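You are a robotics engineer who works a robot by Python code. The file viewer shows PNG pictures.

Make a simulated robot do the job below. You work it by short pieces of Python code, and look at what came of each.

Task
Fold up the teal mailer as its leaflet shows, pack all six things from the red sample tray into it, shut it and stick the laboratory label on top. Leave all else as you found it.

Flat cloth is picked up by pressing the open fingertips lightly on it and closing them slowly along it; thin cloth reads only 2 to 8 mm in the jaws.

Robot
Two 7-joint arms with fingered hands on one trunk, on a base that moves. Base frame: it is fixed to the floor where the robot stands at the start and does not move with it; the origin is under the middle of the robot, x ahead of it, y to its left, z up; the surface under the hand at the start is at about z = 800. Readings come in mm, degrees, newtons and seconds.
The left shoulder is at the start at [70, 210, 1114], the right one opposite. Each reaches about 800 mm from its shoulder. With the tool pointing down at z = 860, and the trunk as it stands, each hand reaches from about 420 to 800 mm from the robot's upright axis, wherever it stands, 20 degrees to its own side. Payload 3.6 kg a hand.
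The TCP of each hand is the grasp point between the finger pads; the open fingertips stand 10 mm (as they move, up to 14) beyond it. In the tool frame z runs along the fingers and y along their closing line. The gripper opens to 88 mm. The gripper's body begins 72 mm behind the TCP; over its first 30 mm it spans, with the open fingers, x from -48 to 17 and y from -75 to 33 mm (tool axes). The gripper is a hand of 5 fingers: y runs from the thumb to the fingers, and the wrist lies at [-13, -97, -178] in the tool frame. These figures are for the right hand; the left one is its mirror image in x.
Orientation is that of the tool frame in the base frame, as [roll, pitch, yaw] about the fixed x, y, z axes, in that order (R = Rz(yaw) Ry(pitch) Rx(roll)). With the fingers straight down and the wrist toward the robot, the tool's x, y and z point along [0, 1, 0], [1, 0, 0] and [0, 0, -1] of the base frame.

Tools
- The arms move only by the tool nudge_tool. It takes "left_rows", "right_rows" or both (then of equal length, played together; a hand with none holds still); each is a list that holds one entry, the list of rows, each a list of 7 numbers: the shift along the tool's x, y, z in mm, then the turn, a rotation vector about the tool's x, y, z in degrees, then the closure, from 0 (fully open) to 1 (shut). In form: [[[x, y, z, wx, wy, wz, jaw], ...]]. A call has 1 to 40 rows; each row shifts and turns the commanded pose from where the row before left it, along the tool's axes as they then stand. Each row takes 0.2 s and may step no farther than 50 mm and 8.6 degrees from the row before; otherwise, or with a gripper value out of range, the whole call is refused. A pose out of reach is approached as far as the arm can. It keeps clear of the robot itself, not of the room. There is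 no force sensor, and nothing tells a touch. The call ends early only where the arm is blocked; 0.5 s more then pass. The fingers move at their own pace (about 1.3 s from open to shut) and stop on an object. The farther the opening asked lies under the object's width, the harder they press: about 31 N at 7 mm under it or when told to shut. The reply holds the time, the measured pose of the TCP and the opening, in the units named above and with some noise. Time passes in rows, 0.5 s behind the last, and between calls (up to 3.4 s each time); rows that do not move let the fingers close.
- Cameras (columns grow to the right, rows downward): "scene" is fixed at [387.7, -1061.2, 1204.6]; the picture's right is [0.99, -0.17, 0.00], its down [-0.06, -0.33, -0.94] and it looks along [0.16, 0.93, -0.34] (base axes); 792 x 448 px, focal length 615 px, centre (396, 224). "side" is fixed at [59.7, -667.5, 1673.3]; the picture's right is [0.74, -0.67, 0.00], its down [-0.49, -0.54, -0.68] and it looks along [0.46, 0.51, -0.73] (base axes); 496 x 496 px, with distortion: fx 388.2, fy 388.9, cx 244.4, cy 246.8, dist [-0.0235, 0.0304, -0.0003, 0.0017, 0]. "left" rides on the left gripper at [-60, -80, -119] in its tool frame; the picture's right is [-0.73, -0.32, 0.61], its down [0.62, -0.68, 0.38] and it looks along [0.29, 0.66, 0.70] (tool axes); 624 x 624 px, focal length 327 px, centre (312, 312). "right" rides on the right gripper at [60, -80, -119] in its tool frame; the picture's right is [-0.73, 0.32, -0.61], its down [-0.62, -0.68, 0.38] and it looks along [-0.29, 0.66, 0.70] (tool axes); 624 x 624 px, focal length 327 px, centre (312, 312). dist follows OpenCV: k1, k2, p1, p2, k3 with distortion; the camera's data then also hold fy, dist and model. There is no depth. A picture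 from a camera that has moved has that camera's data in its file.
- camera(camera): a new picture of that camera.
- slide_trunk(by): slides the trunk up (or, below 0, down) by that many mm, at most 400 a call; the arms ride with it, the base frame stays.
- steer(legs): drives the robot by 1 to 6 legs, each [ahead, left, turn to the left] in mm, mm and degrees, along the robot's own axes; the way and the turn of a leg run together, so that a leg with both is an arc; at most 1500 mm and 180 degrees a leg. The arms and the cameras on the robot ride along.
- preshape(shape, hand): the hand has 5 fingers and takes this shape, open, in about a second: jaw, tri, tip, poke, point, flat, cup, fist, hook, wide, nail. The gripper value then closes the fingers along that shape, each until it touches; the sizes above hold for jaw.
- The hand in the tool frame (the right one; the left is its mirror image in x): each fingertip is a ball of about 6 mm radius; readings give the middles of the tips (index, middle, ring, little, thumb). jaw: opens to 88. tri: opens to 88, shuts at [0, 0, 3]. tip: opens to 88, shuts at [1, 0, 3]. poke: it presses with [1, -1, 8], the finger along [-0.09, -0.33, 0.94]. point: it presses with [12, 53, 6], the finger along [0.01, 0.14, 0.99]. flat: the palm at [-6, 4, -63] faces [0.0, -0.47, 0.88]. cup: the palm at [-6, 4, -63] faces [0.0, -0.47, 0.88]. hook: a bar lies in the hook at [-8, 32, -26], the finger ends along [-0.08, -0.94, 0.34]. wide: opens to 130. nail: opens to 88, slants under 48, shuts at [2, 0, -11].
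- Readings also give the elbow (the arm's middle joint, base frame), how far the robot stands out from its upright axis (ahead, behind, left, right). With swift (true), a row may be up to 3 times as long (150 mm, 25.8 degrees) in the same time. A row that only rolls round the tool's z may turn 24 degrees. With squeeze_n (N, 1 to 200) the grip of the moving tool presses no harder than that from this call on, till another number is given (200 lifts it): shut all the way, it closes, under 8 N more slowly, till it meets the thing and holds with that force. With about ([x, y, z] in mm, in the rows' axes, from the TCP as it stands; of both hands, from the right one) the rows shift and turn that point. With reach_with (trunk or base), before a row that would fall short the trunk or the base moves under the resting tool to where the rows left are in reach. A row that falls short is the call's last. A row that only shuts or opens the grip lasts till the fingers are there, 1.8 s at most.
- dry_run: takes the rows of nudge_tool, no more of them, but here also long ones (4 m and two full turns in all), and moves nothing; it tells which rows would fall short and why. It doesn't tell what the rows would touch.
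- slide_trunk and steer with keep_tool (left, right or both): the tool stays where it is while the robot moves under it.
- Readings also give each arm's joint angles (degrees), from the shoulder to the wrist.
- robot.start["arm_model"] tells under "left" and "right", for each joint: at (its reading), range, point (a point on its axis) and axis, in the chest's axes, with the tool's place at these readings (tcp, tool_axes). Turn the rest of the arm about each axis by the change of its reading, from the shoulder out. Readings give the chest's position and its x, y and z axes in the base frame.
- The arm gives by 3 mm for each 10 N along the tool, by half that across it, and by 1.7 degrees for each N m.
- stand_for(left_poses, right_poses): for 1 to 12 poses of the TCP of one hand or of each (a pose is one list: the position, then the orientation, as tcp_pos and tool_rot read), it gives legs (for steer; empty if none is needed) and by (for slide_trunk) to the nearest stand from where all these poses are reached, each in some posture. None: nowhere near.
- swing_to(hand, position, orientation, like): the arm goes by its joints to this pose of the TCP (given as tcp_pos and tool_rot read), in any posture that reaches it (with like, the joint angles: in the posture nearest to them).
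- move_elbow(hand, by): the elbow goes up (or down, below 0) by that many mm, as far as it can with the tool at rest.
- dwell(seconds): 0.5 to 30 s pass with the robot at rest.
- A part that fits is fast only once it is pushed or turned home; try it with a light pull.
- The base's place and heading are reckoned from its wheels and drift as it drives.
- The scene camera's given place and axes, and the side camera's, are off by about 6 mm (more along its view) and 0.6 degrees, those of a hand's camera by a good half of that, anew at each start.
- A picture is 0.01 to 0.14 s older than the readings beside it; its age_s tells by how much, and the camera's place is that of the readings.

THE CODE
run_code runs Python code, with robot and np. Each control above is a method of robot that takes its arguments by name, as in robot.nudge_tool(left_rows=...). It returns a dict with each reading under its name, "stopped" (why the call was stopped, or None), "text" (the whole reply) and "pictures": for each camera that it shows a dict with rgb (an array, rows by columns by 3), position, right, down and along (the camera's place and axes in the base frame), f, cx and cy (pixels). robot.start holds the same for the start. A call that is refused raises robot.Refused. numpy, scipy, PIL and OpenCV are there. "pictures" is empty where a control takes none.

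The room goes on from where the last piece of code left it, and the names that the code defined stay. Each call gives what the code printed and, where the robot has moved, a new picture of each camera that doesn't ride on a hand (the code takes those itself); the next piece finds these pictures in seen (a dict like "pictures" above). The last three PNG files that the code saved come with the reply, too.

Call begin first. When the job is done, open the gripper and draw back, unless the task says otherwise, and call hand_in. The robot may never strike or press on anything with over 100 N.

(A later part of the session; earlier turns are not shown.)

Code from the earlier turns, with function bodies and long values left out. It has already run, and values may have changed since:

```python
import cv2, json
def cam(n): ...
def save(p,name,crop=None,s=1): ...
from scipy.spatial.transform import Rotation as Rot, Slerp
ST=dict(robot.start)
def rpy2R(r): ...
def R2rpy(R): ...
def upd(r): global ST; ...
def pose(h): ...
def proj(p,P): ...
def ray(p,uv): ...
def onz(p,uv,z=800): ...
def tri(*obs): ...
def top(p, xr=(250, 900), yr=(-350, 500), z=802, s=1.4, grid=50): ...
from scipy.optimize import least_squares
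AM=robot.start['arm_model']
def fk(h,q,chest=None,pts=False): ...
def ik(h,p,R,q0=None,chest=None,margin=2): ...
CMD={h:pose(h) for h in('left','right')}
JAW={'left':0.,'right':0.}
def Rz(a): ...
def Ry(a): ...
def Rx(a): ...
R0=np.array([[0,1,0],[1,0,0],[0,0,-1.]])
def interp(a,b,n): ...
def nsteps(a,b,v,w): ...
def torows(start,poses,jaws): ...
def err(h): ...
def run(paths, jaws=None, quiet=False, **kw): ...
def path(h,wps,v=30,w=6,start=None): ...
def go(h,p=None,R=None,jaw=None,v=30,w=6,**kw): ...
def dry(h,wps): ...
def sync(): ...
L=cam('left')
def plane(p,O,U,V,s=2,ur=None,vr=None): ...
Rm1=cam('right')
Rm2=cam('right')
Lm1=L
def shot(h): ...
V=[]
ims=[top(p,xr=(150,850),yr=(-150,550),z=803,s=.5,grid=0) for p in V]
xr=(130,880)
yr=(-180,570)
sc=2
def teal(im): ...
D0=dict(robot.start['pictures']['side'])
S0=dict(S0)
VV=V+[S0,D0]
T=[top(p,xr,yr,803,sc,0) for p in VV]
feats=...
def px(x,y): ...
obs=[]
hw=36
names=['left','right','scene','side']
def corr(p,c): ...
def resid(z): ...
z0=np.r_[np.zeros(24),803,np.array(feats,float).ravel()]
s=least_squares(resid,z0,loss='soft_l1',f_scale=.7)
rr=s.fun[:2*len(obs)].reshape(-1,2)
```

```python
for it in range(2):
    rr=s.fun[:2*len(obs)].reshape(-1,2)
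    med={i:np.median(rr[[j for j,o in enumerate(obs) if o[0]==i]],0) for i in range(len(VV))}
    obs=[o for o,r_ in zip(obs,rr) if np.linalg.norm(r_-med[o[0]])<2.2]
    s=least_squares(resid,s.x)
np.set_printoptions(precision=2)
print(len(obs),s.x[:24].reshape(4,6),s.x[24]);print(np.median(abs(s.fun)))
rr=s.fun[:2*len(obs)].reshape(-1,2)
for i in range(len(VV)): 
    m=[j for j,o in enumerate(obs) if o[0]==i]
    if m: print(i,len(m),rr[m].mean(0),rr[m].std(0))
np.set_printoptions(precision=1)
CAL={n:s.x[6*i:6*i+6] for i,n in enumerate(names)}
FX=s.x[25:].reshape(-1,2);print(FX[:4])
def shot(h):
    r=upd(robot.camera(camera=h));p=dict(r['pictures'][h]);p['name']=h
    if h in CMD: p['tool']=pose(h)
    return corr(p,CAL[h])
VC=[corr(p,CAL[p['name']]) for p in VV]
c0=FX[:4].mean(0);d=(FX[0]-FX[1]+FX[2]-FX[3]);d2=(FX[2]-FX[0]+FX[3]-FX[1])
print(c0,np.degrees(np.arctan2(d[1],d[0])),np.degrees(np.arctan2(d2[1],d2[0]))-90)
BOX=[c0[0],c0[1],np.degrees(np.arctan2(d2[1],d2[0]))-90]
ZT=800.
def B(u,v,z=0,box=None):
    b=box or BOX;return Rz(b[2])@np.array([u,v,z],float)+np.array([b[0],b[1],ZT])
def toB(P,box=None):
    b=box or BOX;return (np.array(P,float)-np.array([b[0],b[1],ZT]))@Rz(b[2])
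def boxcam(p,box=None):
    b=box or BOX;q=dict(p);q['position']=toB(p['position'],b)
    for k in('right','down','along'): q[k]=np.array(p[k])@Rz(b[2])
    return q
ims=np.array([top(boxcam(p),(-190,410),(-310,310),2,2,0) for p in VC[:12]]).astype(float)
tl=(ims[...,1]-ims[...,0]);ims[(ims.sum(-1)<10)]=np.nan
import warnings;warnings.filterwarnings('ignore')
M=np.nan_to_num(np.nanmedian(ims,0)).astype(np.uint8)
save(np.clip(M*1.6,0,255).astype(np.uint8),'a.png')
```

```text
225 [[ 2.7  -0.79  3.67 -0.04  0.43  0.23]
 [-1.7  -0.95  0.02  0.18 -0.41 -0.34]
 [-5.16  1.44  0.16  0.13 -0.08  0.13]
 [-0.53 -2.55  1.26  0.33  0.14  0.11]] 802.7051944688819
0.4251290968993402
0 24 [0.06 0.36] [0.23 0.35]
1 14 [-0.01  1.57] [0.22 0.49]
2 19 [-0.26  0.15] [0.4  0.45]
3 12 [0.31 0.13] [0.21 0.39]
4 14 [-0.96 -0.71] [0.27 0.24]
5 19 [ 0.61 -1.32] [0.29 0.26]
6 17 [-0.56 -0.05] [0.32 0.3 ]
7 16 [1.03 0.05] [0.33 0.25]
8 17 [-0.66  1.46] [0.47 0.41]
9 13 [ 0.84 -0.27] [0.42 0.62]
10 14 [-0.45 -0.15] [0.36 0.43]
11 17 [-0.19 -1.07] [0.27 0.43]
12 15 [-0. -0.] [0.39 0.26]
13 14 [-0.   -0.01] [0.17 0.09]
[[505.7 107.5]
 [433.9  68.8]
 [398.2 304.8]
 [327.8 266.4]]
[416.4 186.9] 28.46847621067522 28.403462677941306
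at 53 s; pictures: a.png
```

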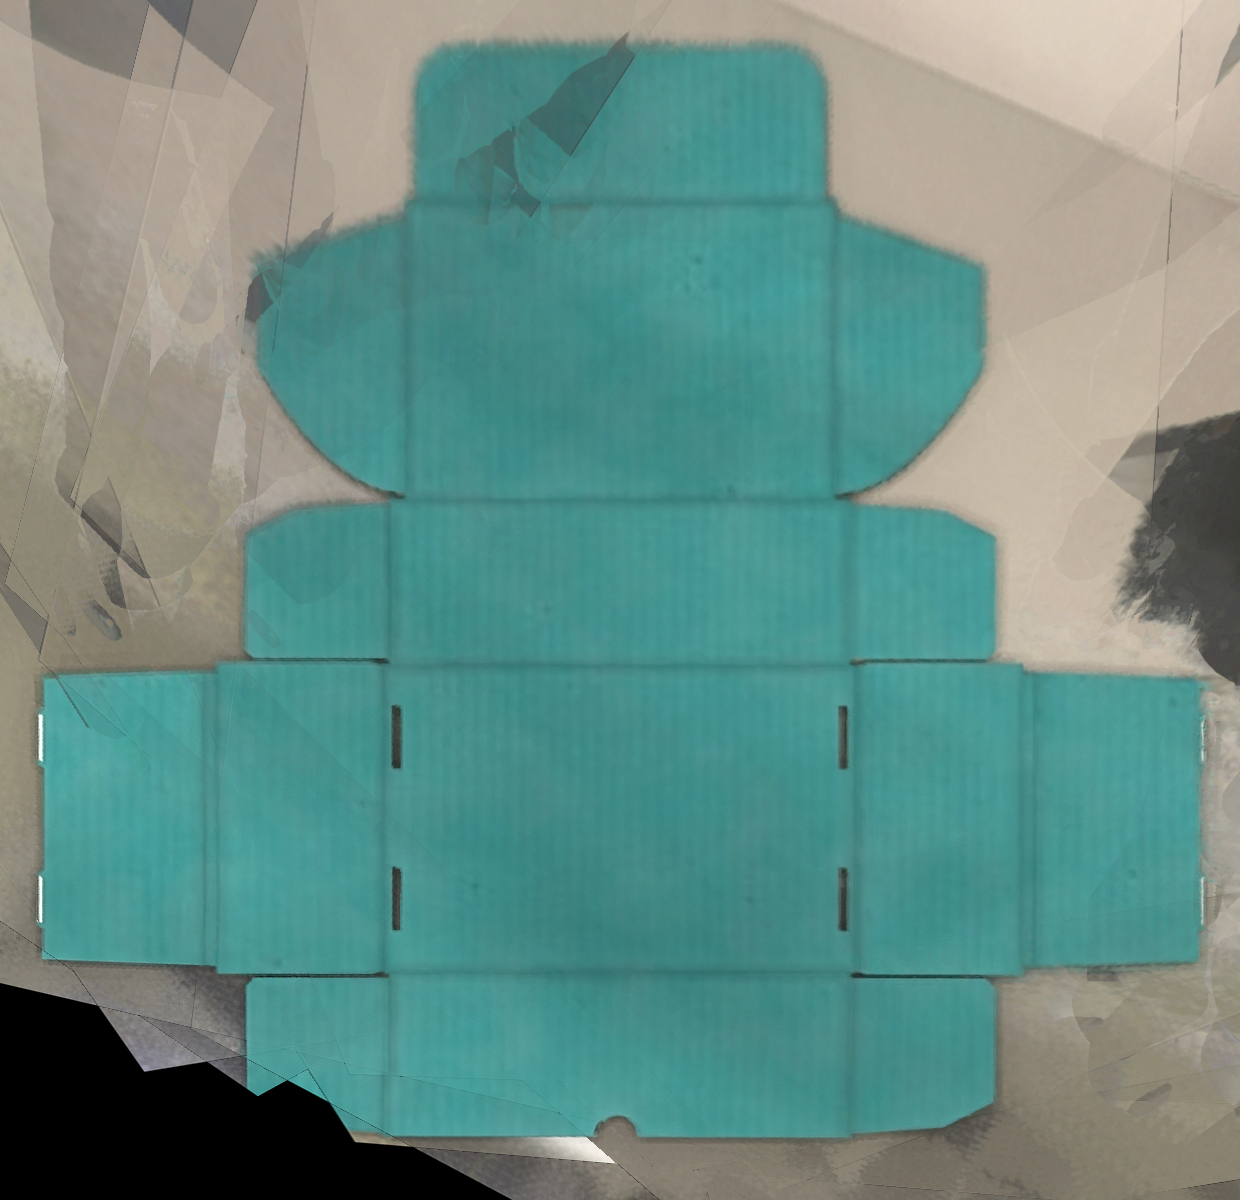

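```python
go('left',[480,300,1050],Rz(-20)@Ry(0)@R0)
go('right',[450,-330,1000],R0)
ims=[];ims2=[]
for sh,js in [('nail',[0,.5,.75,1]),('poke',[0]),('tip',[1]),('point',[0]),('jaw',[1])]:
    r=upd(robot.preshape(shape=sh,hand='right'));JAW['right']=0
    for j in js:
        if j: go('right',jaw=j,quiet=True)
        print(sh,j,ST['right_finger_gap'],ST['right_fingertips'])
        p=shot('scene');c=proj(p,pose('right')[0]).astype(int)
        ims.append(cv2.resize(p['rgb'][max(0,c[1]-110):c[1]+20,c[0]-75:c[0]+65],(350,325),interpolation=cv2.INTER_CUBIC))
        ims2.append(cv2.resize(shot('right')['rgb'][200:550,150:500],(350,350)))
save(np.vstack([np.hstack(ims[:4]),np.hstack(ims[4:])]),'a.png');save(np.vstack([np.hstack(ims2[:4]),np.hstack(ims2[4:])]),'b.png')
```

```text
left [ 479.7  302.  1050.8] [179.7   0.   70.3] err [-0.3  2.   0.8] [-0.1 -0.3  0.3] gap 87.6 q [ 105.   80. -114.  120.   70.  -46.   28.]
right [ 448.5 -332.3 1003.3] [-179.9    0.1   89.9] err [-1.5 -2.3  3.3] [-0.1  0.1 -0.1] gap 87.6 q [ 109.   84. -127.  126.   48.  -51.   58.]
nail 0 85.8 [[-0.1, 47.8, 1.5], [-8.5, -3.4, -36.4], [-20.4, -6.1, -41.1], [-31.1, -6.7, -48.0], [-0.6, -49.3, 0.6]]
nail 0.5 43.3 [[0.4, 27.3, -11.4], [-7.7, -2.9, -39.5], [-20.8, -5.7, -46.0], [-30.7, -7.3, -51.9], [0.4, -28.6, -10.1]]
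nail 0.75 20.8 [[1.8, 17.0, -9.9], [-7.7, -2.9, -39.5], [-19.9, -6.4, -46.7], [-31.0, -6.9, -51.2], [2.0, -17.0, -10.1]]
nail 1 0.0 [[3.6, 2.7, -10.3], [-7.7, -2.9, -39.5], [-20.6, -5.7, -46.9], [-31.0, -6.9, -51.2], [1.7, -6.0, -10.4]]
poke 0 0.0 [[0.3, 6.2, 3.8], [-7.8, -2.3, -37.1], [-20.9, -6.2, -42.3], [-32.9, -7.0, -47.5], [9.8, 2.1, -33.4]]
tip 1 2.8 [[1.7, 8.9, 3.3], [-6.8, -3.2, -38.5], [-21.4, -6.4, -46.4], [-30.4, -7.2, -51.3], [0.2, -5.7, 2.6]]
point 0 0.1 [[10.1, 53.8, -1.0], [-8.4, -7.1, -44.1], [-20.8, -8.9, -47.3], [-31.2, -8.9, -51.7], [15.2, 27.8, -21.1]]
jaw 1 0.0 [[5.0, 1.8, 3.6], [-9.4, 0.9, 3.1], [-23.0, 2.2, -0.4], [-35.7, 3.7, -9.8], [-0.1, -3.0, 1.3]]
at 78 s; pictures: scene, side, a.png, b.png
```

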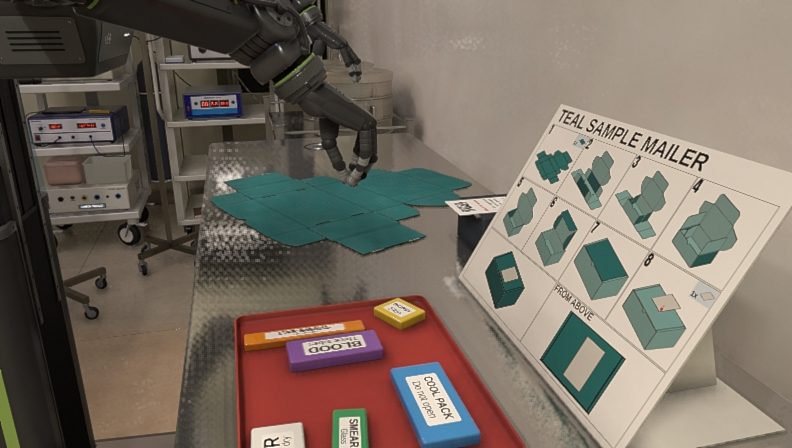

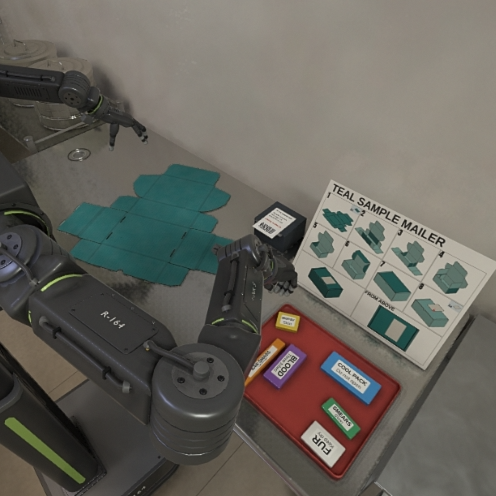

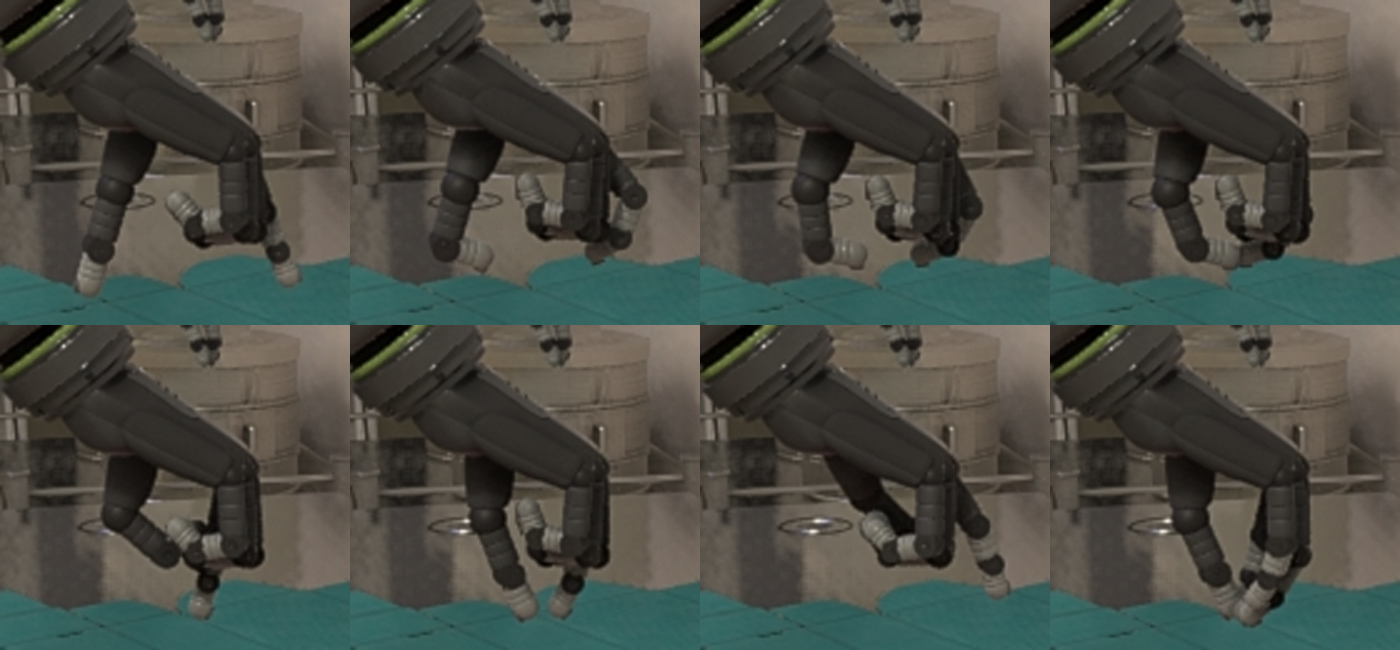

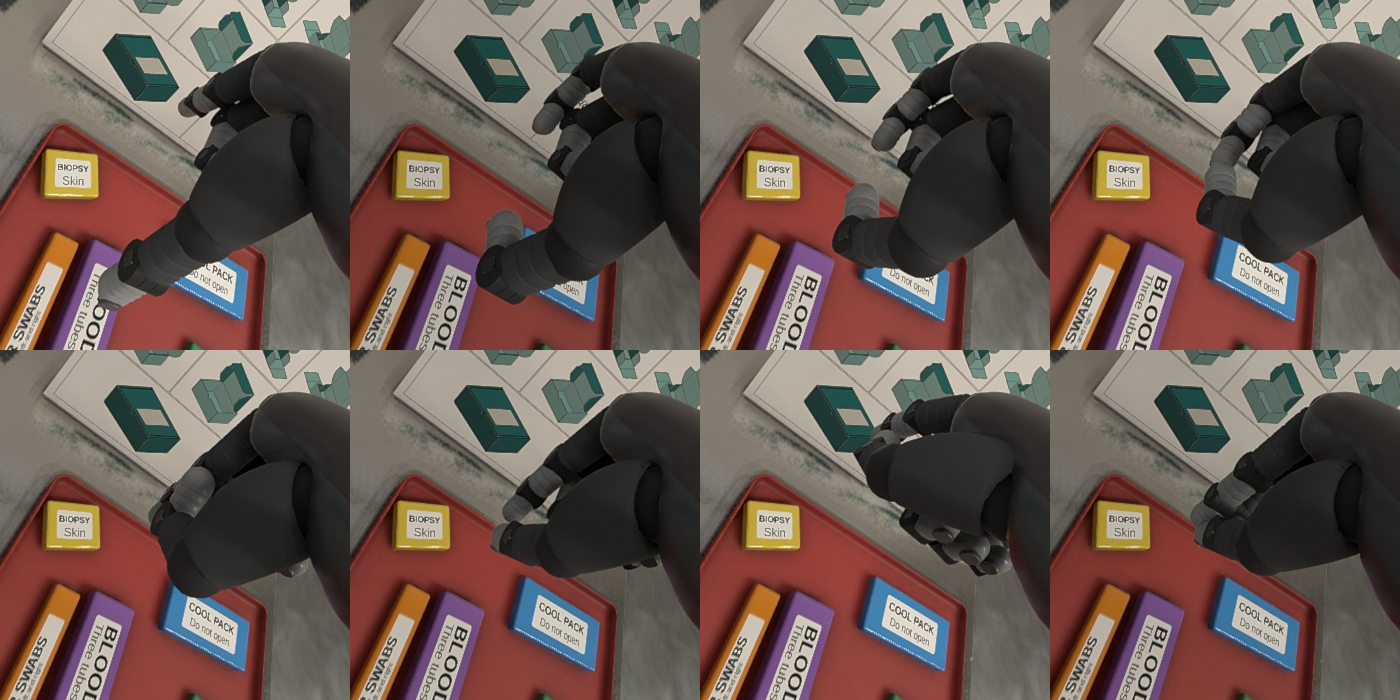

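```python
r=upd(robot.steer(legs=[[-6,-41,0],[0,0,28.4]]));sync();print(r['text'])
```

```text
t: 80.3
left_tcp_pos: [273.2, 451.7, 1051.7]
left_tool_rot: [179.9, 0.1, 98.6]
left_finger_gap: 87.6
left_shape: jaw
left_fingertips: [[-4.6, 49.2, 1.0], [8.8, 49.8, 2.9], [23.0, 50.0, 0.5], [36.0, 48.3, -16.0], [0.8, -50.1, 1.1]]
left_joint angles: [104.8, 80.3, -112.6, 119.9, 72.3, -47.3, 26.6]
left_elbow: [-114.8, 476.8, 1273.2]
right_tcp_pos: [546.3, -118.8, 1003.4]
right_tool_rot: [180.0, 0.1, 118.4]
right_finger_gap: 0.0
right_shape: jaw
right_fingertips: [[6.0, -0.6, 2.2], [-10.3, 1.1, 2.1], [-23.0, 2.2, -0.4], [-35.7, 3.7, -9.8], [-0.6, 2.9, -1.2]]
right_joint angles: [108.8, 84.0, -126.6, 126.6, 48.2, -50.7, 58.9]
right_elbow: [349.9, -432.6, 1263.2]
trunk travel left (down, up): [-798.0, 142.0]
robot x, y, heading: [-6.2, -40.3, 28.0]
stands out: [545.0, 267.0, 576.0, 582.0]
chest position: [-4.3, -42.3, 1261.7]
chest axes: [[0.8806, 0.4739, -0.0018], [-0.4739, 0.8806, 0.0003], [0.0018, 0.0006, 1.0]]
at 80 s; pictures: scene, side
```

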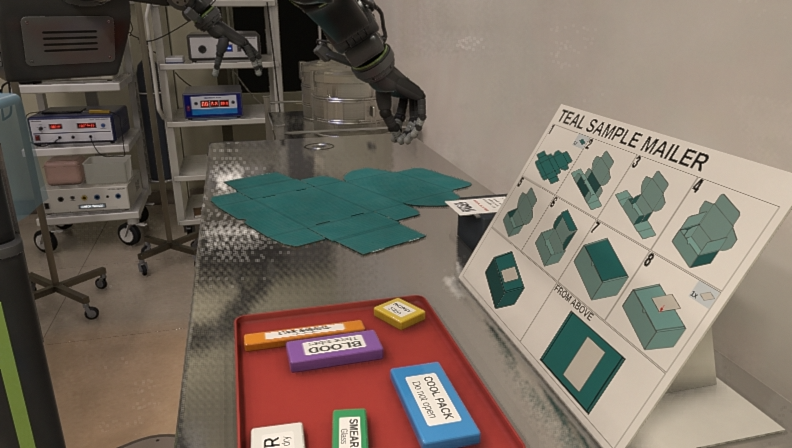

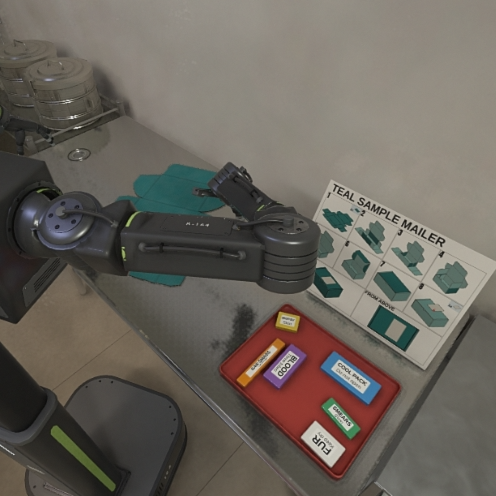

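```python
def HR(yaw=0,pitch=0,roll=0): return Rz(BOX[2]+yaw)@Ry(pitch)@Rx(roll)@R0
ANG={k:0. for k in 'F K eFL eFR eKL eKR SL SR SL1 SL2 SR1 SR2 Lid Tuck wL wR'.split()}
def T4(R=np.eye(3),t=(0,0,0)):
    M=np.eye(4);M[:3,:3]=R;M[:3,3]=t;return M
def hinge(pt,axis,a):
    R=Rot.from_rotvec(np.radians(a)*np.array(axis,float)).as_matrix();pt=np.array(pt,float);return T4(R,pt-R@pt)
ZH=1.5
def frames(A):
    F={'base':np.eye(4)}
    F['F']=hinge((-77,0,ZH),(0,1,0),A['F']);F['K']=hinge((77,0,ZH),(0,-1,0),A['K'])
    F['Lid']=F['K']@hinge((160.5,0,ZH),(0,-1,0),A['Lid']);F['Tuck']=F['Lid']@hinge((308.5,0,ZH),(0,-1,0),A['Tuck'])
    for n,sg in(('L',1),('R',-1)):
        F['eF'+n]=F['F']@hinge((0,115.5*sg,ZH),(sg,0,0),A['eF'+n]);F['eK'+n]=F['K']@hinge((0,115.5*sg,ZH),(sg,0,0),A['eK'+n])
        F['w'+n]=F['Lid']@hinge((0,107.5*sg,ZH),(sg,0,0),A['w'+n])
        F['S'+n]=hinge((0,118.5*sg,ZH),(sg,0,0),A['S'+n]);F['S'+n+'1']=F['S'+n]@hinge((0,201*sg,ZH),(sg,0,0),A['S'+n+'1']);F['S'+n+'2']=F['S'+n+'1']@hinge((0,208*sg,ZH),(sg,0,0),A['S'+n+'2'])
    return F
POLY={'base':[(-77,-118.5),(77,-118.5),(77,118.5),(-77,118.5)],
'F':[(-77,-115.5),(-77,115.5),(-158.5,115.5),(-158.5,10),(-151.5,7),(-148.5,0),(-151.5,-7),(-158.5,-10),(-158.5,-115.5)],
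'K':[(77,-115.5),(160.5,-115.5),(160.5,115.5),(77,115.5)],'Lid':[(160.5,-107.5),(308.5,-107.5),(308.5,107.5),(160.5,107.5)],
'Tuck':[(308.5,-104),(370,-103),(383,-98),(388.5,-86),(388.5,86),(383,98),(370,103),(308.5,104)]}
for n,sg in(('L',1),('R',-1)):
    for k,pl in {'eF':[(-80,115.5),(-79.5,183),(-83,187),(-141,187),(-153.5,163),(-157,115.5)],'eK':[(80.5,115.5),(80.5,183),(84,187),(141,187),(154,163),(158,115.5)],'w':[(163,107.5),(163,117),(172,136),(190,156),(212,172),(232,182),(277,182),(303,107.5)],'S':[(-77.5,118.5),(78.5,118.5),(78.5,201),(-77.5,201)]}.items(): POLY[k+n]=[(u,v*sg) for u,v in pl]
    POLY['S'+n+'1']=[(u,v*sg) for u,v in[(-73,201),(74,201),(74,208),(-73,208)]];POLY['S'+n+'2']=[(u,v*sg) for u,v in[(-73,208),(74,208),(71,288.5),(-71,288.5)]]
SLOTS=[[(u-15.5,v-2.2),(u+15.5,v-2.2),(u+15.5,v+2.2),(u-15.5,v+2.2)] for u in(-40.5,40.5) for v in(-111.5,111.5)]
def pp(name,u,v,n=0,A=None,box=None):
    M=frames({**ANG,**(A or {})})[name];return B(*(M@np.array([u,v,ZH+n,1]))[:3],box=box)
def overlay(p,A=None,s=1.5,box=None,crop=None,gain=1.3,col=(255,255,0),only=None):
    F=frames({**ANG,**(A or {})});im=np.clip(cv2.resize(p['rgb'],None,fx=s,fy=s,interpolation=cv2.INTER_CUBIC)*gain,0,255).astype(np.uint8);ov=im.copy()
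    for n,pl in list(POLY.items())+[('base',x) for x in SLOTS]:
        if only and n not in only: continue
        P=np.array([B(*(F[n]@np.array([u,v,ZH,1]))[:3],box=box) for u,v in pl])
        for a,b in zip(P,np.roll(P,1,0)):
            if min((a-p['position'])@p['along'],(b-p['position'])@p['along'])<15: continue
            x,y=(proj(p,np.array([a,b]))*s*16-8).astype(int);cv2.line(ov,tuple(map(int,x)),tuple(map(int,y)),col,1,cv2.LINE_AA,4)
    im=cv2.addWeighted(im,.45,ov,.55,0)
    if crop: im=im[int(crop[1]*s):int(crop[3]*s),int(crop[0]*s):int(crop[2]*s)]
    return im
def shape(h,sh):
    upd(robot.preshape(shape=sh,hand=h));JAW[h]=0.
def settle(*hs,n=4):
    acc={h:[] for h in hs}
    for i in range(n):
        upd(robot.dwell(seconds=.5))
        for h in hs: acc[h].append(pose(h))
    for h in hs: CMD[h]=(np.mean([a[0] for a in acc[h]],0),Rot.from_matrix([a[1] for a in acc[h]]).mean().as_matrix())
    return acc
def tipsB(h):
    p,R=pose(h);return toB(p+np.array(ST[h+'_fingertips'])@R.T)
shape('right','nail');shape('left','poke')
go('right',B(-120,-120,130),HR(20,5),jaw=.5)
go('left',B(-20,130,130),HR(-45,15))
acc=settle('left','right');print(np.array([a[0] for a in acc['left']]),np.array([a[0] for a in acc['right']]))
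L=shot('left');R=shot('right');save(overlay(L),'l.png');save(overlay(R),'r.png')
```

```text
right [367.6  23.9 928.5] [-174.8    0.2  138.2] err [-0.3 -0.3 -1.5] [-0.3 -0.  -0.2] gap 43.5 q [  85.   49. -122.  138.   25.  -65.   89.]
left [335.5 292.2 928.7] [-165.1    0.    73.4] err [-1.5  0.5 -1.3] [-0.  -0.1 -0. ] gap 0.1 q [  89.   45. -115.  111.   68.  -46.   30.]
[[335.9 292.3 928.9]
 [336.  292.3 928.9]
 [336.  292.3 928.9]
 [336.  292.3 928.9]] [[368.1  23.5 928.5]
 [367.2  23.  929.7]
 [367.2  23.  929.7]
 [367.2  23.1 929.7]]
at 90 s; pictures: scene, side, l.png, r.png
```

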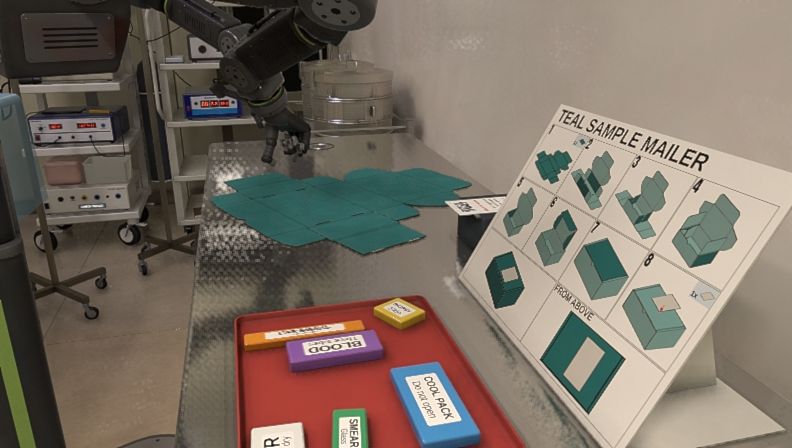

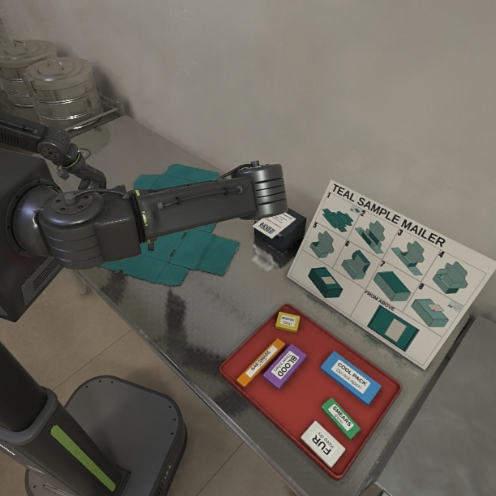

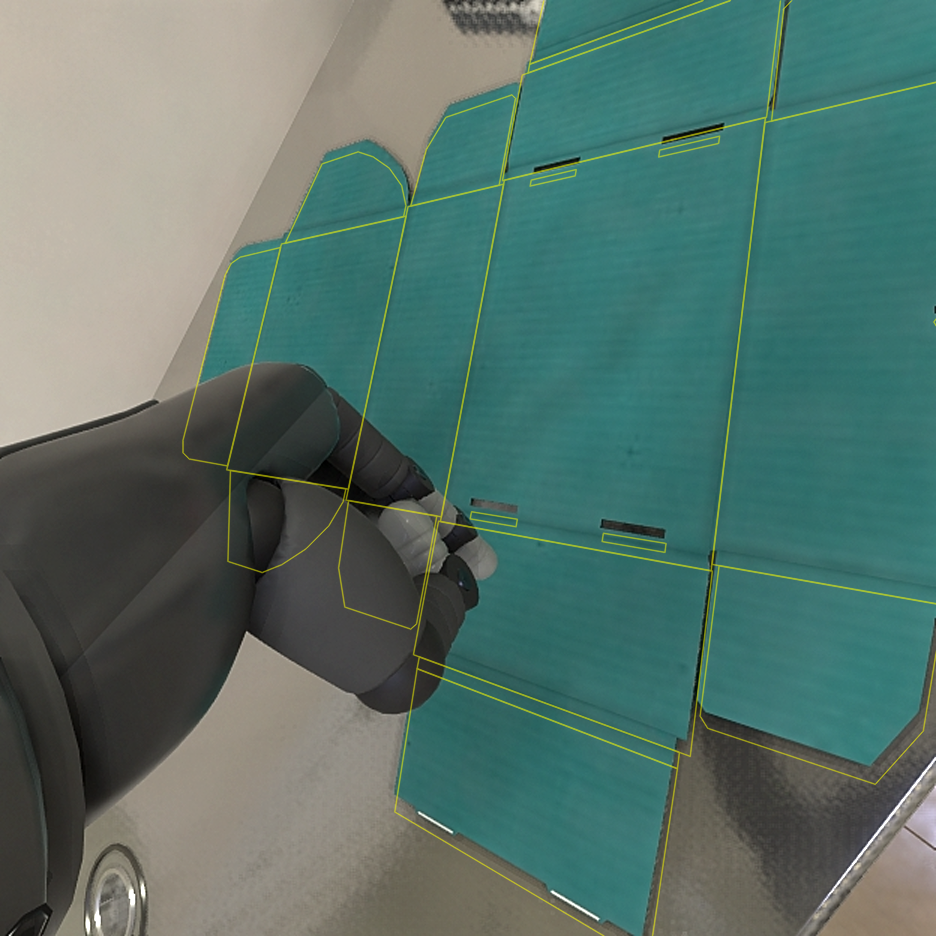

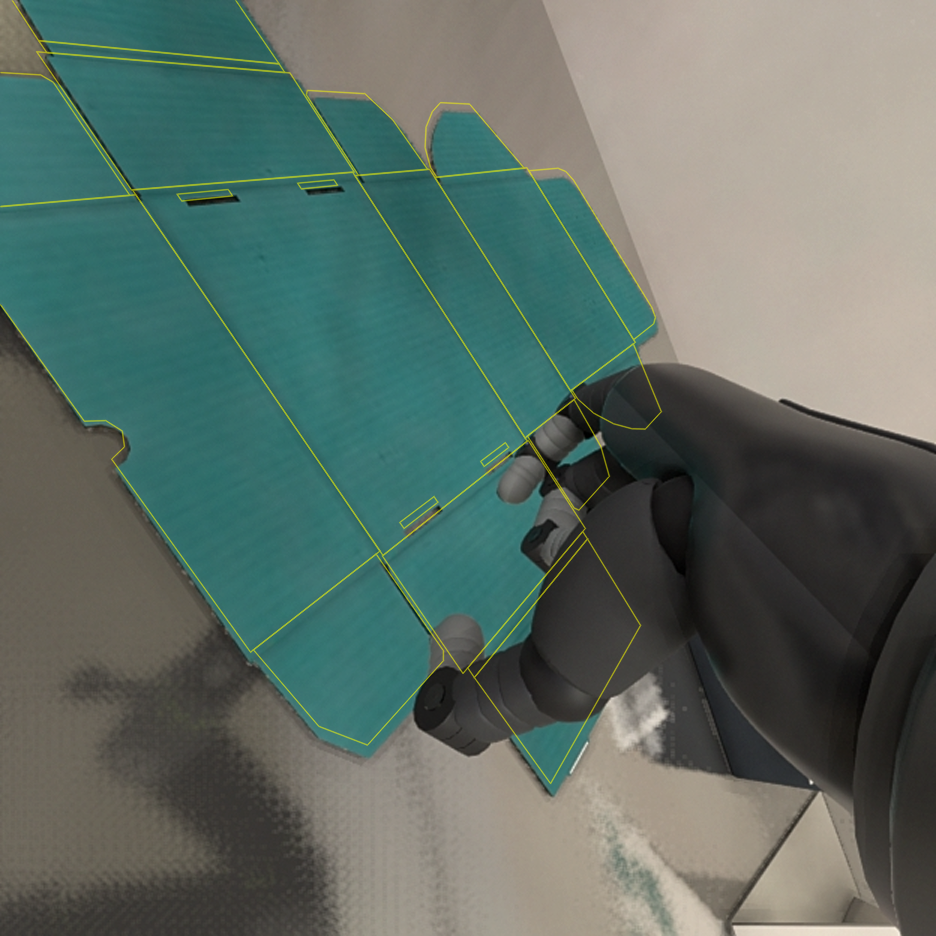

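```python
def fit(obs,free=(),box=True,apply=True):
    # obs: (pic, panel,(u,v[,n]), pixel, scale)
    def f(z):
        b=list(z[:3]) if box else BOX;A=dict(zip(free,z[3:]))
        return np.r_[np.concatenate([proj(p,pp(n,*uv,A=A,box=b))-np.array(px_)/s for p,n,uv,px_,s in obs]),(z[:3]-BOX)*1e-3]
    s=least_squares(f,np.r_[BOX,[ANG[k] for k in free]])
    print('box',s.x[:3].round(2),dict(zip(free,s.x[3:].round(1))),'res',s.fun[:-3].round(1))
    if apply:
        if box: BOX[:]=s.x[:3]
        ANG.update(zip(free,s.x[3:]))
fit([(L,'base',(40.5,-111.5),(557,164),1.5),(L,'base',(-40.5,-111.5),(693,133),1.5),(L,'base',(40.5,111.5),(494,505),1.5),(L,'base',(-40.5,111.5),(633,528),1.5),
(R,'base',(-40.5,111.5),(213,201),1.5),(R,'base',(40.5,111.5),(324,190),1.5),(R,'base',(-40.5,-111.5),(424,519),1.5),(R,'base',(40.5,-111.5),(499,461),1.5)])
def chest_at(back=0,dz=0,left=0):
    cR=np.array(ST['chest axes']).T;return np.array(ST['chest position'])+cR@np.array([-back,left,dz]),cR
def reach(h,p,R,ch=None):
    best=(None,1e9)
    for q0 in (ST[h+'_joint angles'],[80,50,-90,100,70,-60,40]):
        q,e=ik(h,p,R,q0,ch,margin=4)
        if e<best[1]: best=(q,e)
        if e<.5: break
    return best
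tests={'front scoop':(B(-140,-40,0),HR(0,-10)),'front fold':(B(-60,-40,80),HR(0,10)),'side scoop':(B(0,-270,0),HR(90,-10)),'side up':(B(0,-120,160),HR(90,0)),'side roll':(B(0,-90,30),HR(90,20)),'hold':(B(0,-50,0),HR(60,20)),'hold2':(B(0,30,0),HR(60,20)),'backear':(B(120,-170,0),HR(90,-10)),'lidwing':(B(250,-165,0),HR(90,-10)),'tuck':(B(365,0,0),HR(0,10)),'lidup':(B(100,-100,230),HR(45,-20))}
for back,dz in [(0,0),(0,-100),(70,0),(70,-100),(70,80)]:
    print(back,dz,{k:round(reach('right',*v,chest_at(back,dz))[1]) for k,v in tests.items()})
```

```text
box [419.3 180.8  27.8] {} res [-0.3  2.3 -0.3  2.1 -0.   1.3  0.1  1.3  0.4  2.2  0.7  2.2 -0.2  1.9  0.2  1.7]
0 0 {'front scoop': 0, 'front fold': 0, 'side scoop': 0, 'side up': 0, 'side roll': 0, 'hold': 0, 'hold2': 0, 'backear': 20, 'lidwing': 104, 'tuck': 156, 'lidup': 0}
0 -100 {'front scoop': 0, 'front fold': 0, 'side scoop': 0, 'side up': 0, 'side roll': 0, 'hold': 0, 'hold2': 0, 'backear': 0, 'lidwing': 76, 'tuck': 125, 'lidup': 0}
70 0 {'front scoop': 0, 'front fold': 0, 'side scoop': 6, 'side up': 0, 'side roll': 0, 'hold': 0, 'hold2': 0, 'backear': 64, 'lidwing': 153, 'tuck': 213, 'lidup': 0}
70 -100 {'front scoop': 5, 'front fold': 0, 'side scoop': 0, 'side up': 0, 'side roll': 0, 'hold': 0, 'hold2': 0, 'backear': 36, 'lidwing': 125, 'tuck': 182, 'lidup': 0}
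70 80 {'front scoop': 0, 'front fold': 0, 'side scoop': 38, 'side up': 0, 'side roll': 0, 'hold': 0, 'hold2': 17, 'backear': 95, 'lidwing': 182, 'tuck': 246, 'lidup': 0}
at 90 s; pictures: none, as the robot has not moved
```

```python
def tip(h,i): return np.array(ST[h+'_fingertips'][i],float)
def tcp_for(P,R,t): return np.array(P)-R@np.array(t)
PK={'left':tip('left',0)};print(PK)
Rh=HR(-70,15)
go('left',tcp_for(B(25,50,30),Rh,PK['left']),Rh)
go('left',tcp_for(B(25,50,14),Rh,PK['left']),Rh,v=8)
for z in [12,11,10,9,8,7,6,5,4]:
    go('left',tcp_for(B(25,50,z),Rh,PK['left']),Rh,quiet=True)
    print(z,*err('left'),tip('left',0),tipsB('left')[0],ST['chest position'])
```

```text
{'left': array([-2.1,  0.8,  2.8])}
left [419.4 237.7 832.9] [-165.     0.2   47.5] err [-0.1 -0.6 -0. ] [-0.1  0.1 -0.3] gap 0.1 q [  75.   22. -112.   77.   88.  -39.  -15.]
left [418.8 238.2 818.7] [-165.     0.2   47.5] err [-0.7 -0.1  1.8] [-0.1  0.1 -0.3] gap 0.1 q [  74.   20. -114.   74.   89.  -37.  -16.]
12 [ 0.1 -0.1  2.4] [-0.1  0.1 -0.3] [-2.1  0.8  2.8] [25.  49.9 14.4] [-2.9, -40.8, 1265.9]
11 [-0.3  0.   0.6] [-0.1  0.1 -0.3] [-2.1  0.8  2.8] [24.7 50.2 11.6] [-2.9, -40.9, 1265.9]
10 [-0.   0.2  1.1] [-0.1  0.1 -0.3] [-2.1  0.8  2.8] [25.1 50.2 11.1] [-2.9, -40.9, 1265.9]
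9 [ 1.  -0.9  2. ] [-0.1  0.1 -0.3] [-2.1  0.8  2.8] [25.5 48.8 11. ] [-2.9, -40.9, 1265.9]
8 [0.6 0.5 1.4] [-0.1  0.1 -0.3] [-2.5  0.7  2.4] [25.4 50.   9.8] [-3.0, -41.0, 1265.9]
7 [1.4 0.5 0.8] [-0.2  0.1 -0.3] [-2.3 -1.3  2.2] [25.6 51.5  8.9] [-3.2, -41.3, 1265.9]
6 [1.5 0.5 1.6] [-0.2  0.1 -0.3] [-2.3 -1.3  2.2] [25.7 51.5  8.7] [-2.2, -41.0, 1266.8]
5 [ 1.  -1.7  2.9] [-0.2  0.1 -0.3] [-1.7 -0.5  0.3] [25.3 48.8 10.6] [-2.4, -41.1, 1266.8]
4 [ 1.7 -1.4  1.5] [-0.1  0.1 -0.3] [-3.4 -4.9  0. ] [23.  52.1  9.7] [-1.9, -40.8, 1266.7]
at 98 s; pictures: scene, side
```

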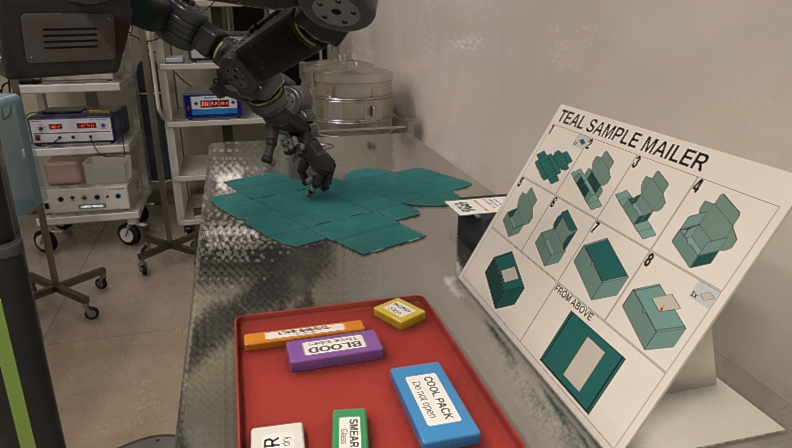

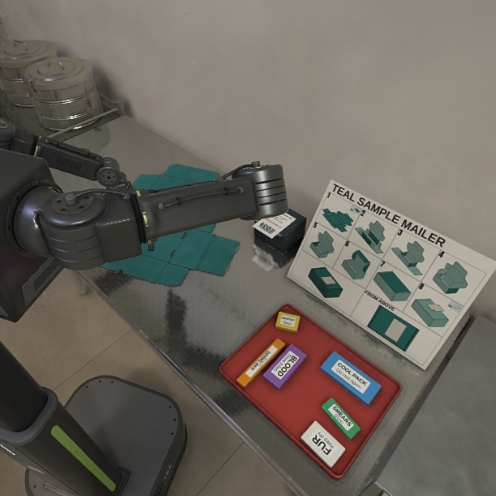

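```python
TH={'right':tip('right',4)};print(ST['right_fingertips'])
Rs=HR(0,-8)
go('right',tcp_for(B(-176,-50,40),Rs,TH['right']),Rs)
go('right',tcp_for(B(-176,-50,14),Rs,TH['right']),Rs,v=8)
for z in [12,11,10,9,8,7,6,5]:
    go('right',tcp_for(B(-176,-50,z),Rs,TH['right']),Rs,quiet=True)
    print(z,*err('right'),tip('right',4),tipsB('right')[4],tipsB('right')[0])
L=shot('left');R=shot('right');save(overlay(L),'l.png');save(overlay(R),'r.png')
```

```text
[[1.0, 27.8, -11.7], [-7.5, -2.6, -40.4], [-21.1, -6.1, -46.6], [-30.0, -7.1, -51.6], [0.2, -29.4, -11.5]]
right [332.3  57.5 860.5] [176.2   0.1 124. ] err [ 18.1 -11.2  27.8] [-2.2  3.6  6.2] gap 43.5 q [  88.   13. -146.  129.   13.  -81.  142.]
right [331.7  55.8 835.5] [176.3   0.3 124.1] err [ 17.5 -12.9  28.8] [-2.5  3.5  6.3] gap 43.5 q [  83.   14. -146.  125.   10.  -81.  140.]
12 [ 16.6 -12.3  28.3] [-2.5  3.5  6.3] [  0.2 -29.4 -11.5] [-166.3  -71.8   42.6] [-109.6  -64.8   46.5]
11 [ 16.  -12.9  28.8] [-2.5  3.5  6.3] [  0.2 -29.4 -11.5] [-167.1  -72.1   42.1] [-110.4  -65.    46. ]
10 [ 16.3 -14.6  29.4] [-2.5  3.5  6.3] [  0.2 -29.4 -11.5] [-167.6  -73.7   41.7] [-111.   -66.6   45.6]
9 [ 16.4 -12.7  29.5] [-2.5  3.5  6.3] [  0.2 -29.4 -11.5] [-166.6  -72.1   40.8] [-110.   -65.    44.7]
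8 [ 16.7 -14.   28.2] [-2.5  3.5  6.3] [  0.2 -29.4 -11.5] [-167.   -73.4   38.5] [-110.3  -66.3   42.4]
7 [ 16.3 -13.9  28.6] [-2.5  3.5  6.3] [  0.2 -29.4 -11.5] [-167.3  -73.1   37.9] [-110.6  -66.    41.8]
6 [ 17.2 -14.5  28.8] [-2.5  3.5  6.3] [  0.2 -29.4 -11.5] [-166.8  -74.1   37.1] [-110.1  -67.    41. ]
5 [ 18.4 -13.1  28.3] [-2.5  3.5  6.3] [  0.2 -29.4 -11.5] [-165.   -73.4   35.6] [-108.4  -66.3   39.5]
at 107 s; pictures: scene, side, l.png, r.png
```

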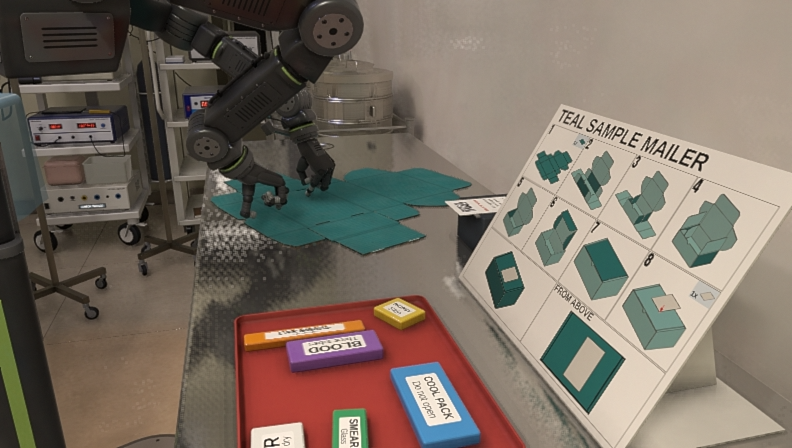

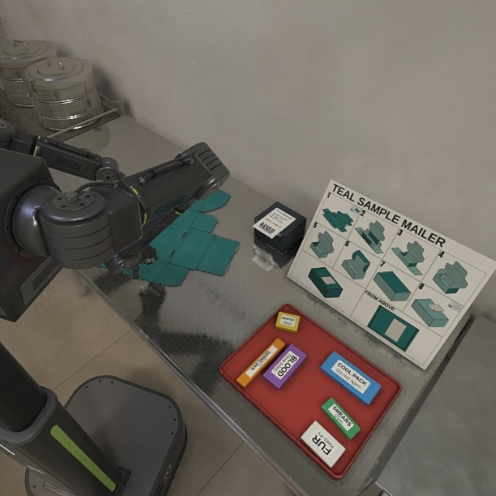

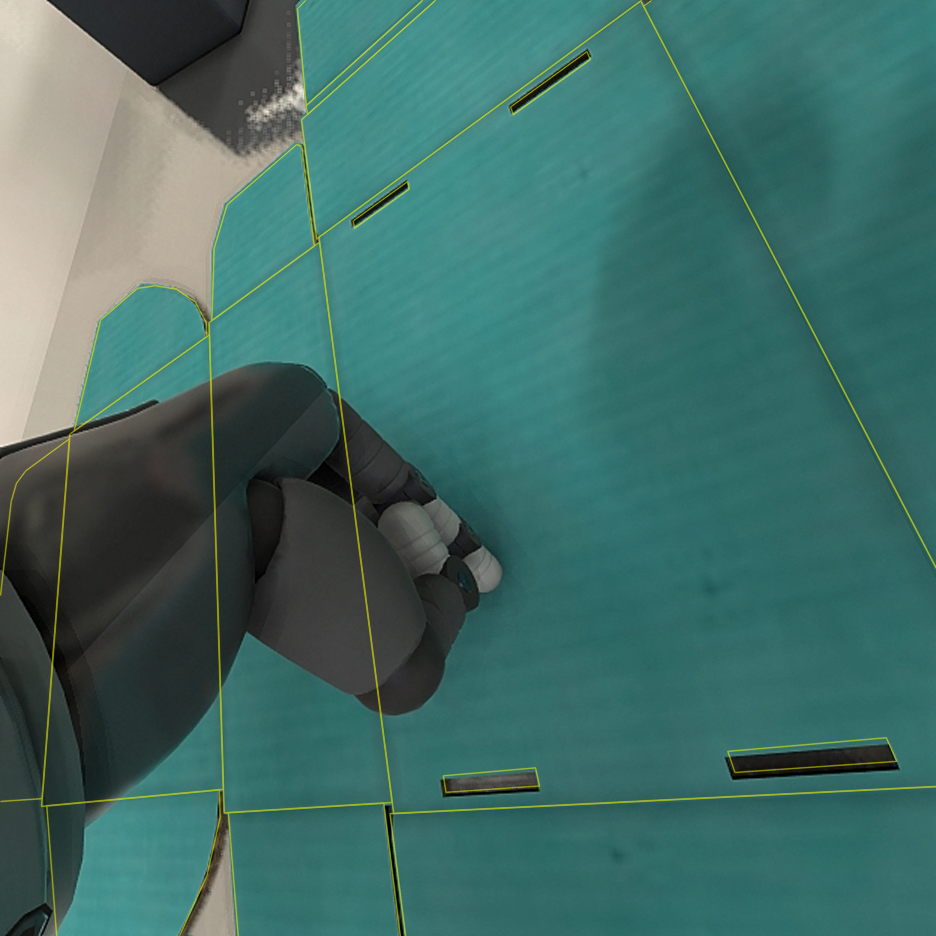

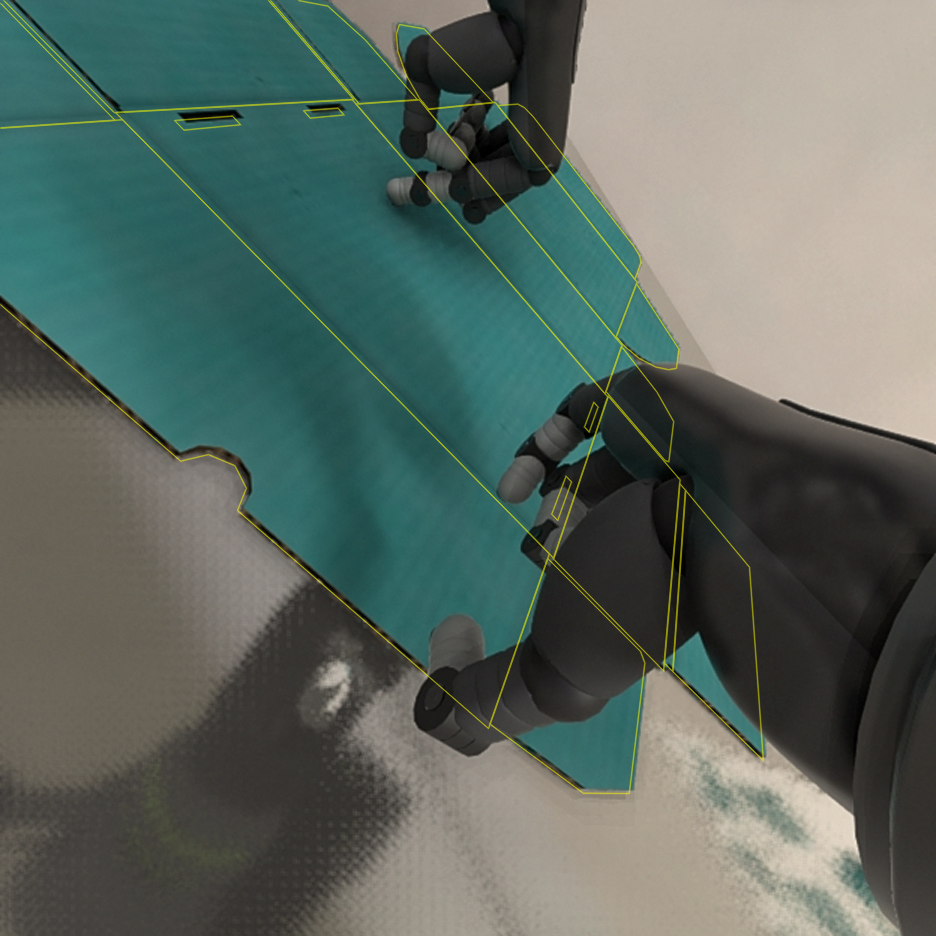

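```python
CMD['right']=pose('right')
def sols(h,p,R,ch=None,n=14,margin=1):
    rg=np.array(AM[h]['range']);rs=np.random.RandomState(0);out=[]
    for i in range(n):
        q0=np.array([rs.uniform(20,130),rs.uniform(0,100),rs.uniform(-140,0),rs.uniform(50,130),rs.uniform(-60,140),rs.uniform(-70,70),rs.uniform(-100,120)])
        q,e=ik(h,p,R,q0,ch,margin)
        if e<.5: out.append((round(float(np.minimum(q-rg[:,0],rg[:,1]-q).min())),q.round(0),toB(fk(h,q,ch,True)[2][3]).round(0)))
    return sorted(out,key=lambda o:-o[0])
P=tcp_for(B(-176,-50,8),Rs,TH['right'])
for back in (0,80,140):
    print(back)
    for o in sols('right',P,Rs,chest_at(back,0))[:5]: print(o)
print(robot.dry_run(right_rows=[torows(CMD['right'],[(P,Rs)],[.5])])['text'])
print(ST['text'][:300])
```

```text
0
(14, array([-12.,  19., -48., 116., -33., -67.,  58.]), array([-451., -289.,  173.]))
(8, array([ -3.,  26., -58., 116., -30., -73.,  68.]), array([-407., -319.,  180.]))
(8, array([ -2.,  26., -59., 116., -30., -73.,  68.]), array([-404., -320.,  180.]))
(6, array([  3.,  28., -65., 116., -28., -75.,  73.]), array([-382., -330.,  186.]))
(1, array([ 14.,  32., -77., 116., -24., -80.,  83.]), array([-337., -344.,  200.]))
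80
(17, array([ -2.,  14., -41., 107., -24., -64.,  50.]), array([-480., -262.,  164.]))
(12, array([  8.,  23., -56., 107., -20., -69.,  64.]), array([-431., -304.,  180.]))
(12, array([  8.,  23., -56., 107., -20., -69.,  65.]), array([-430., -304.,  181.]))
(11, array([ 10.,  24., -57., 107., -20., -70.,  66.]), array([-424., -308.,  183.]))
(8, array([ 20.,  28., -71., 107., -15., -73.,  77.]), array([-381., -329.,  205.]))
140
(22, array([  2.,   4., -31.,  97., -21., -59.,  38.]), array([-515., -217.,  161.]))
(17, array([ 13.,  17., -49.,  97., -16., -64.,  57.]), array([-464., -278.,  179.]))
(15, array([ 19.,  21., -57.,  97., -13., -66.,  65.]), array([-440., -296.,  193.]))
(15, array([ 18.,  21., -56.,  97., -13., -66.,  64.]), array([-444., -294.,  191.]))
(13, array([  63.,   24., -116.,   97.,    7.,  -68.,  112.]), array([-294., -305.,  325.]))
right hand would fall short: row 1 (row 1: joint 3, 6 at its end (1 is at the shoulder); short by 29.0 mm and 7.0 degrees; another posture of the arm reaches the last pose; with reach_with the robot looks for a place from which the rows are in reach)
right fingertips at the last pose, as now bent (base frame): [[335.0, 81.0, 816.0], [308.0, 58.0, 840.0], [312.0, 44.0, 846.0], [314.0, 35.0, 852.0], [286.0, 55.0, 808.0]]
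taken
at 107 s; pictures: scene, side
```

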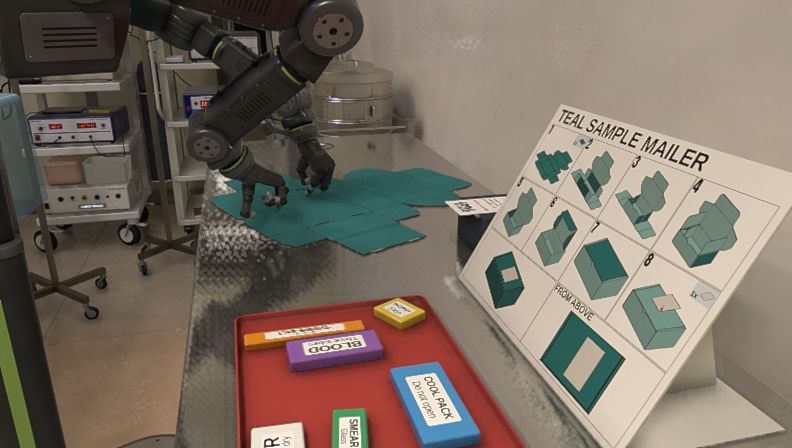

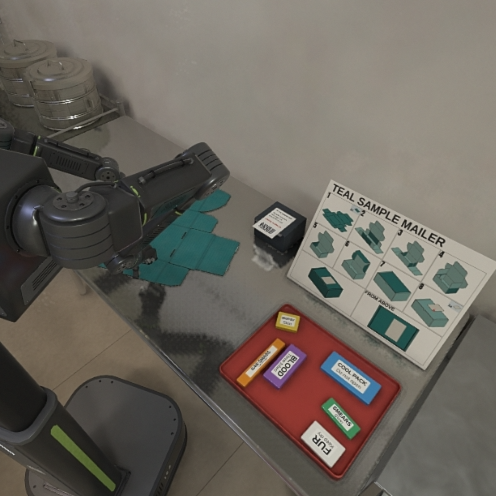

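```python
class Halt(Exception): pass
def run(paths,jaws=None,quiet=False,check=True,tol=7,**kw):
    n=max(len(v) for v in paths.values());jaws=jaws or {}
    P={};J={}
    for h,v in paths.items():
        P[h]=list(v)+[v[-1]]*(n-len(v))
        j=jaws.get(h,JAW[h]);J[h]=[j]*n if np.isscalar(j) else list(j)+[j[-1]]*(n-len(j))
    for s in range(0,n,40):
        a={h+'_rows':[torows(CMD[h],P[h][s:s+40],J[h][s:s+40])] for h in P}
        if check:
            t=robot.dry_run(**a)['text']
            if 'fall short' in t: raise Halt('DRY '+t[:420])
        r=upd(robot.nudge_tool(**a,**kw))
        for h in P: CMD[h]=P[h][min(n,s+40)-1];JAW[h]=J[h][min(n,s+40)-1]
        head=r['text'].split('t: ')[0].strip()
        if r['stopped'] or head:
            print('NOTE',r['stopped'],r['text'][:300])
        bad=[h for h in P if np.linalg.norm(err(h)[0])>tol or np.linalg.norm(err(h)[1])>3]
        if r['stopped'] or bad:
            for h in P: print(h,'err',*err(h),ST[h+'_joint angles'])
            if r['stopped']:
                for h in P: CMD[h]=pose(h)
            raise Halt('stopped or off')
    if not quiet:
        for h in P: print(h,'B',toB(pose(h)[0]),'err',*err(h),'gap',ST[h+'_finger_gap'],'q',np.array(ST[h+'_joint angles']).round(0))
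    return r
go('right',B(-120,-140,110),HR(25,10))
r=upd(robot.move_elbow(hand='right',by=-200));print(r['text'][:200],ST['right_joint angles'],toB(ST['right_elbow']),err('right'),err('left'))
```

```text
right B [-122.1 -139.5  109.3] err [-2.1 -0.5 -0.7] [ 0.1 -0.1 -0.1] gap 43.5 q [  96.   47. -138.  134.   27.  -52.   89.]
t: 110.5
left_tcp_pos: [420.0, 239.7, 811.1]
left_tool_rot: [-165.0, 0.2, 47.5]
left_finger_gap: 0.1
left_shape: poke
left_fingertips: [[-2.4, -0.7, 1.9], [7.8, -3.4, -38.2], [21.3, -5.9, -46.0], [31. [19.0, 51.0, -50.0, 134.2, 29.8, -78.4, 40.1] [-321.2 -429.4  273.7] (array([-2.1, -1. , -0.9]), array([ 0.1,  0.1, -0.2])) (array([0.5, 1.4, 4.2]), array([-0.1,  0.1, -0.3]))
at 111 s; pictures: scene, side
```

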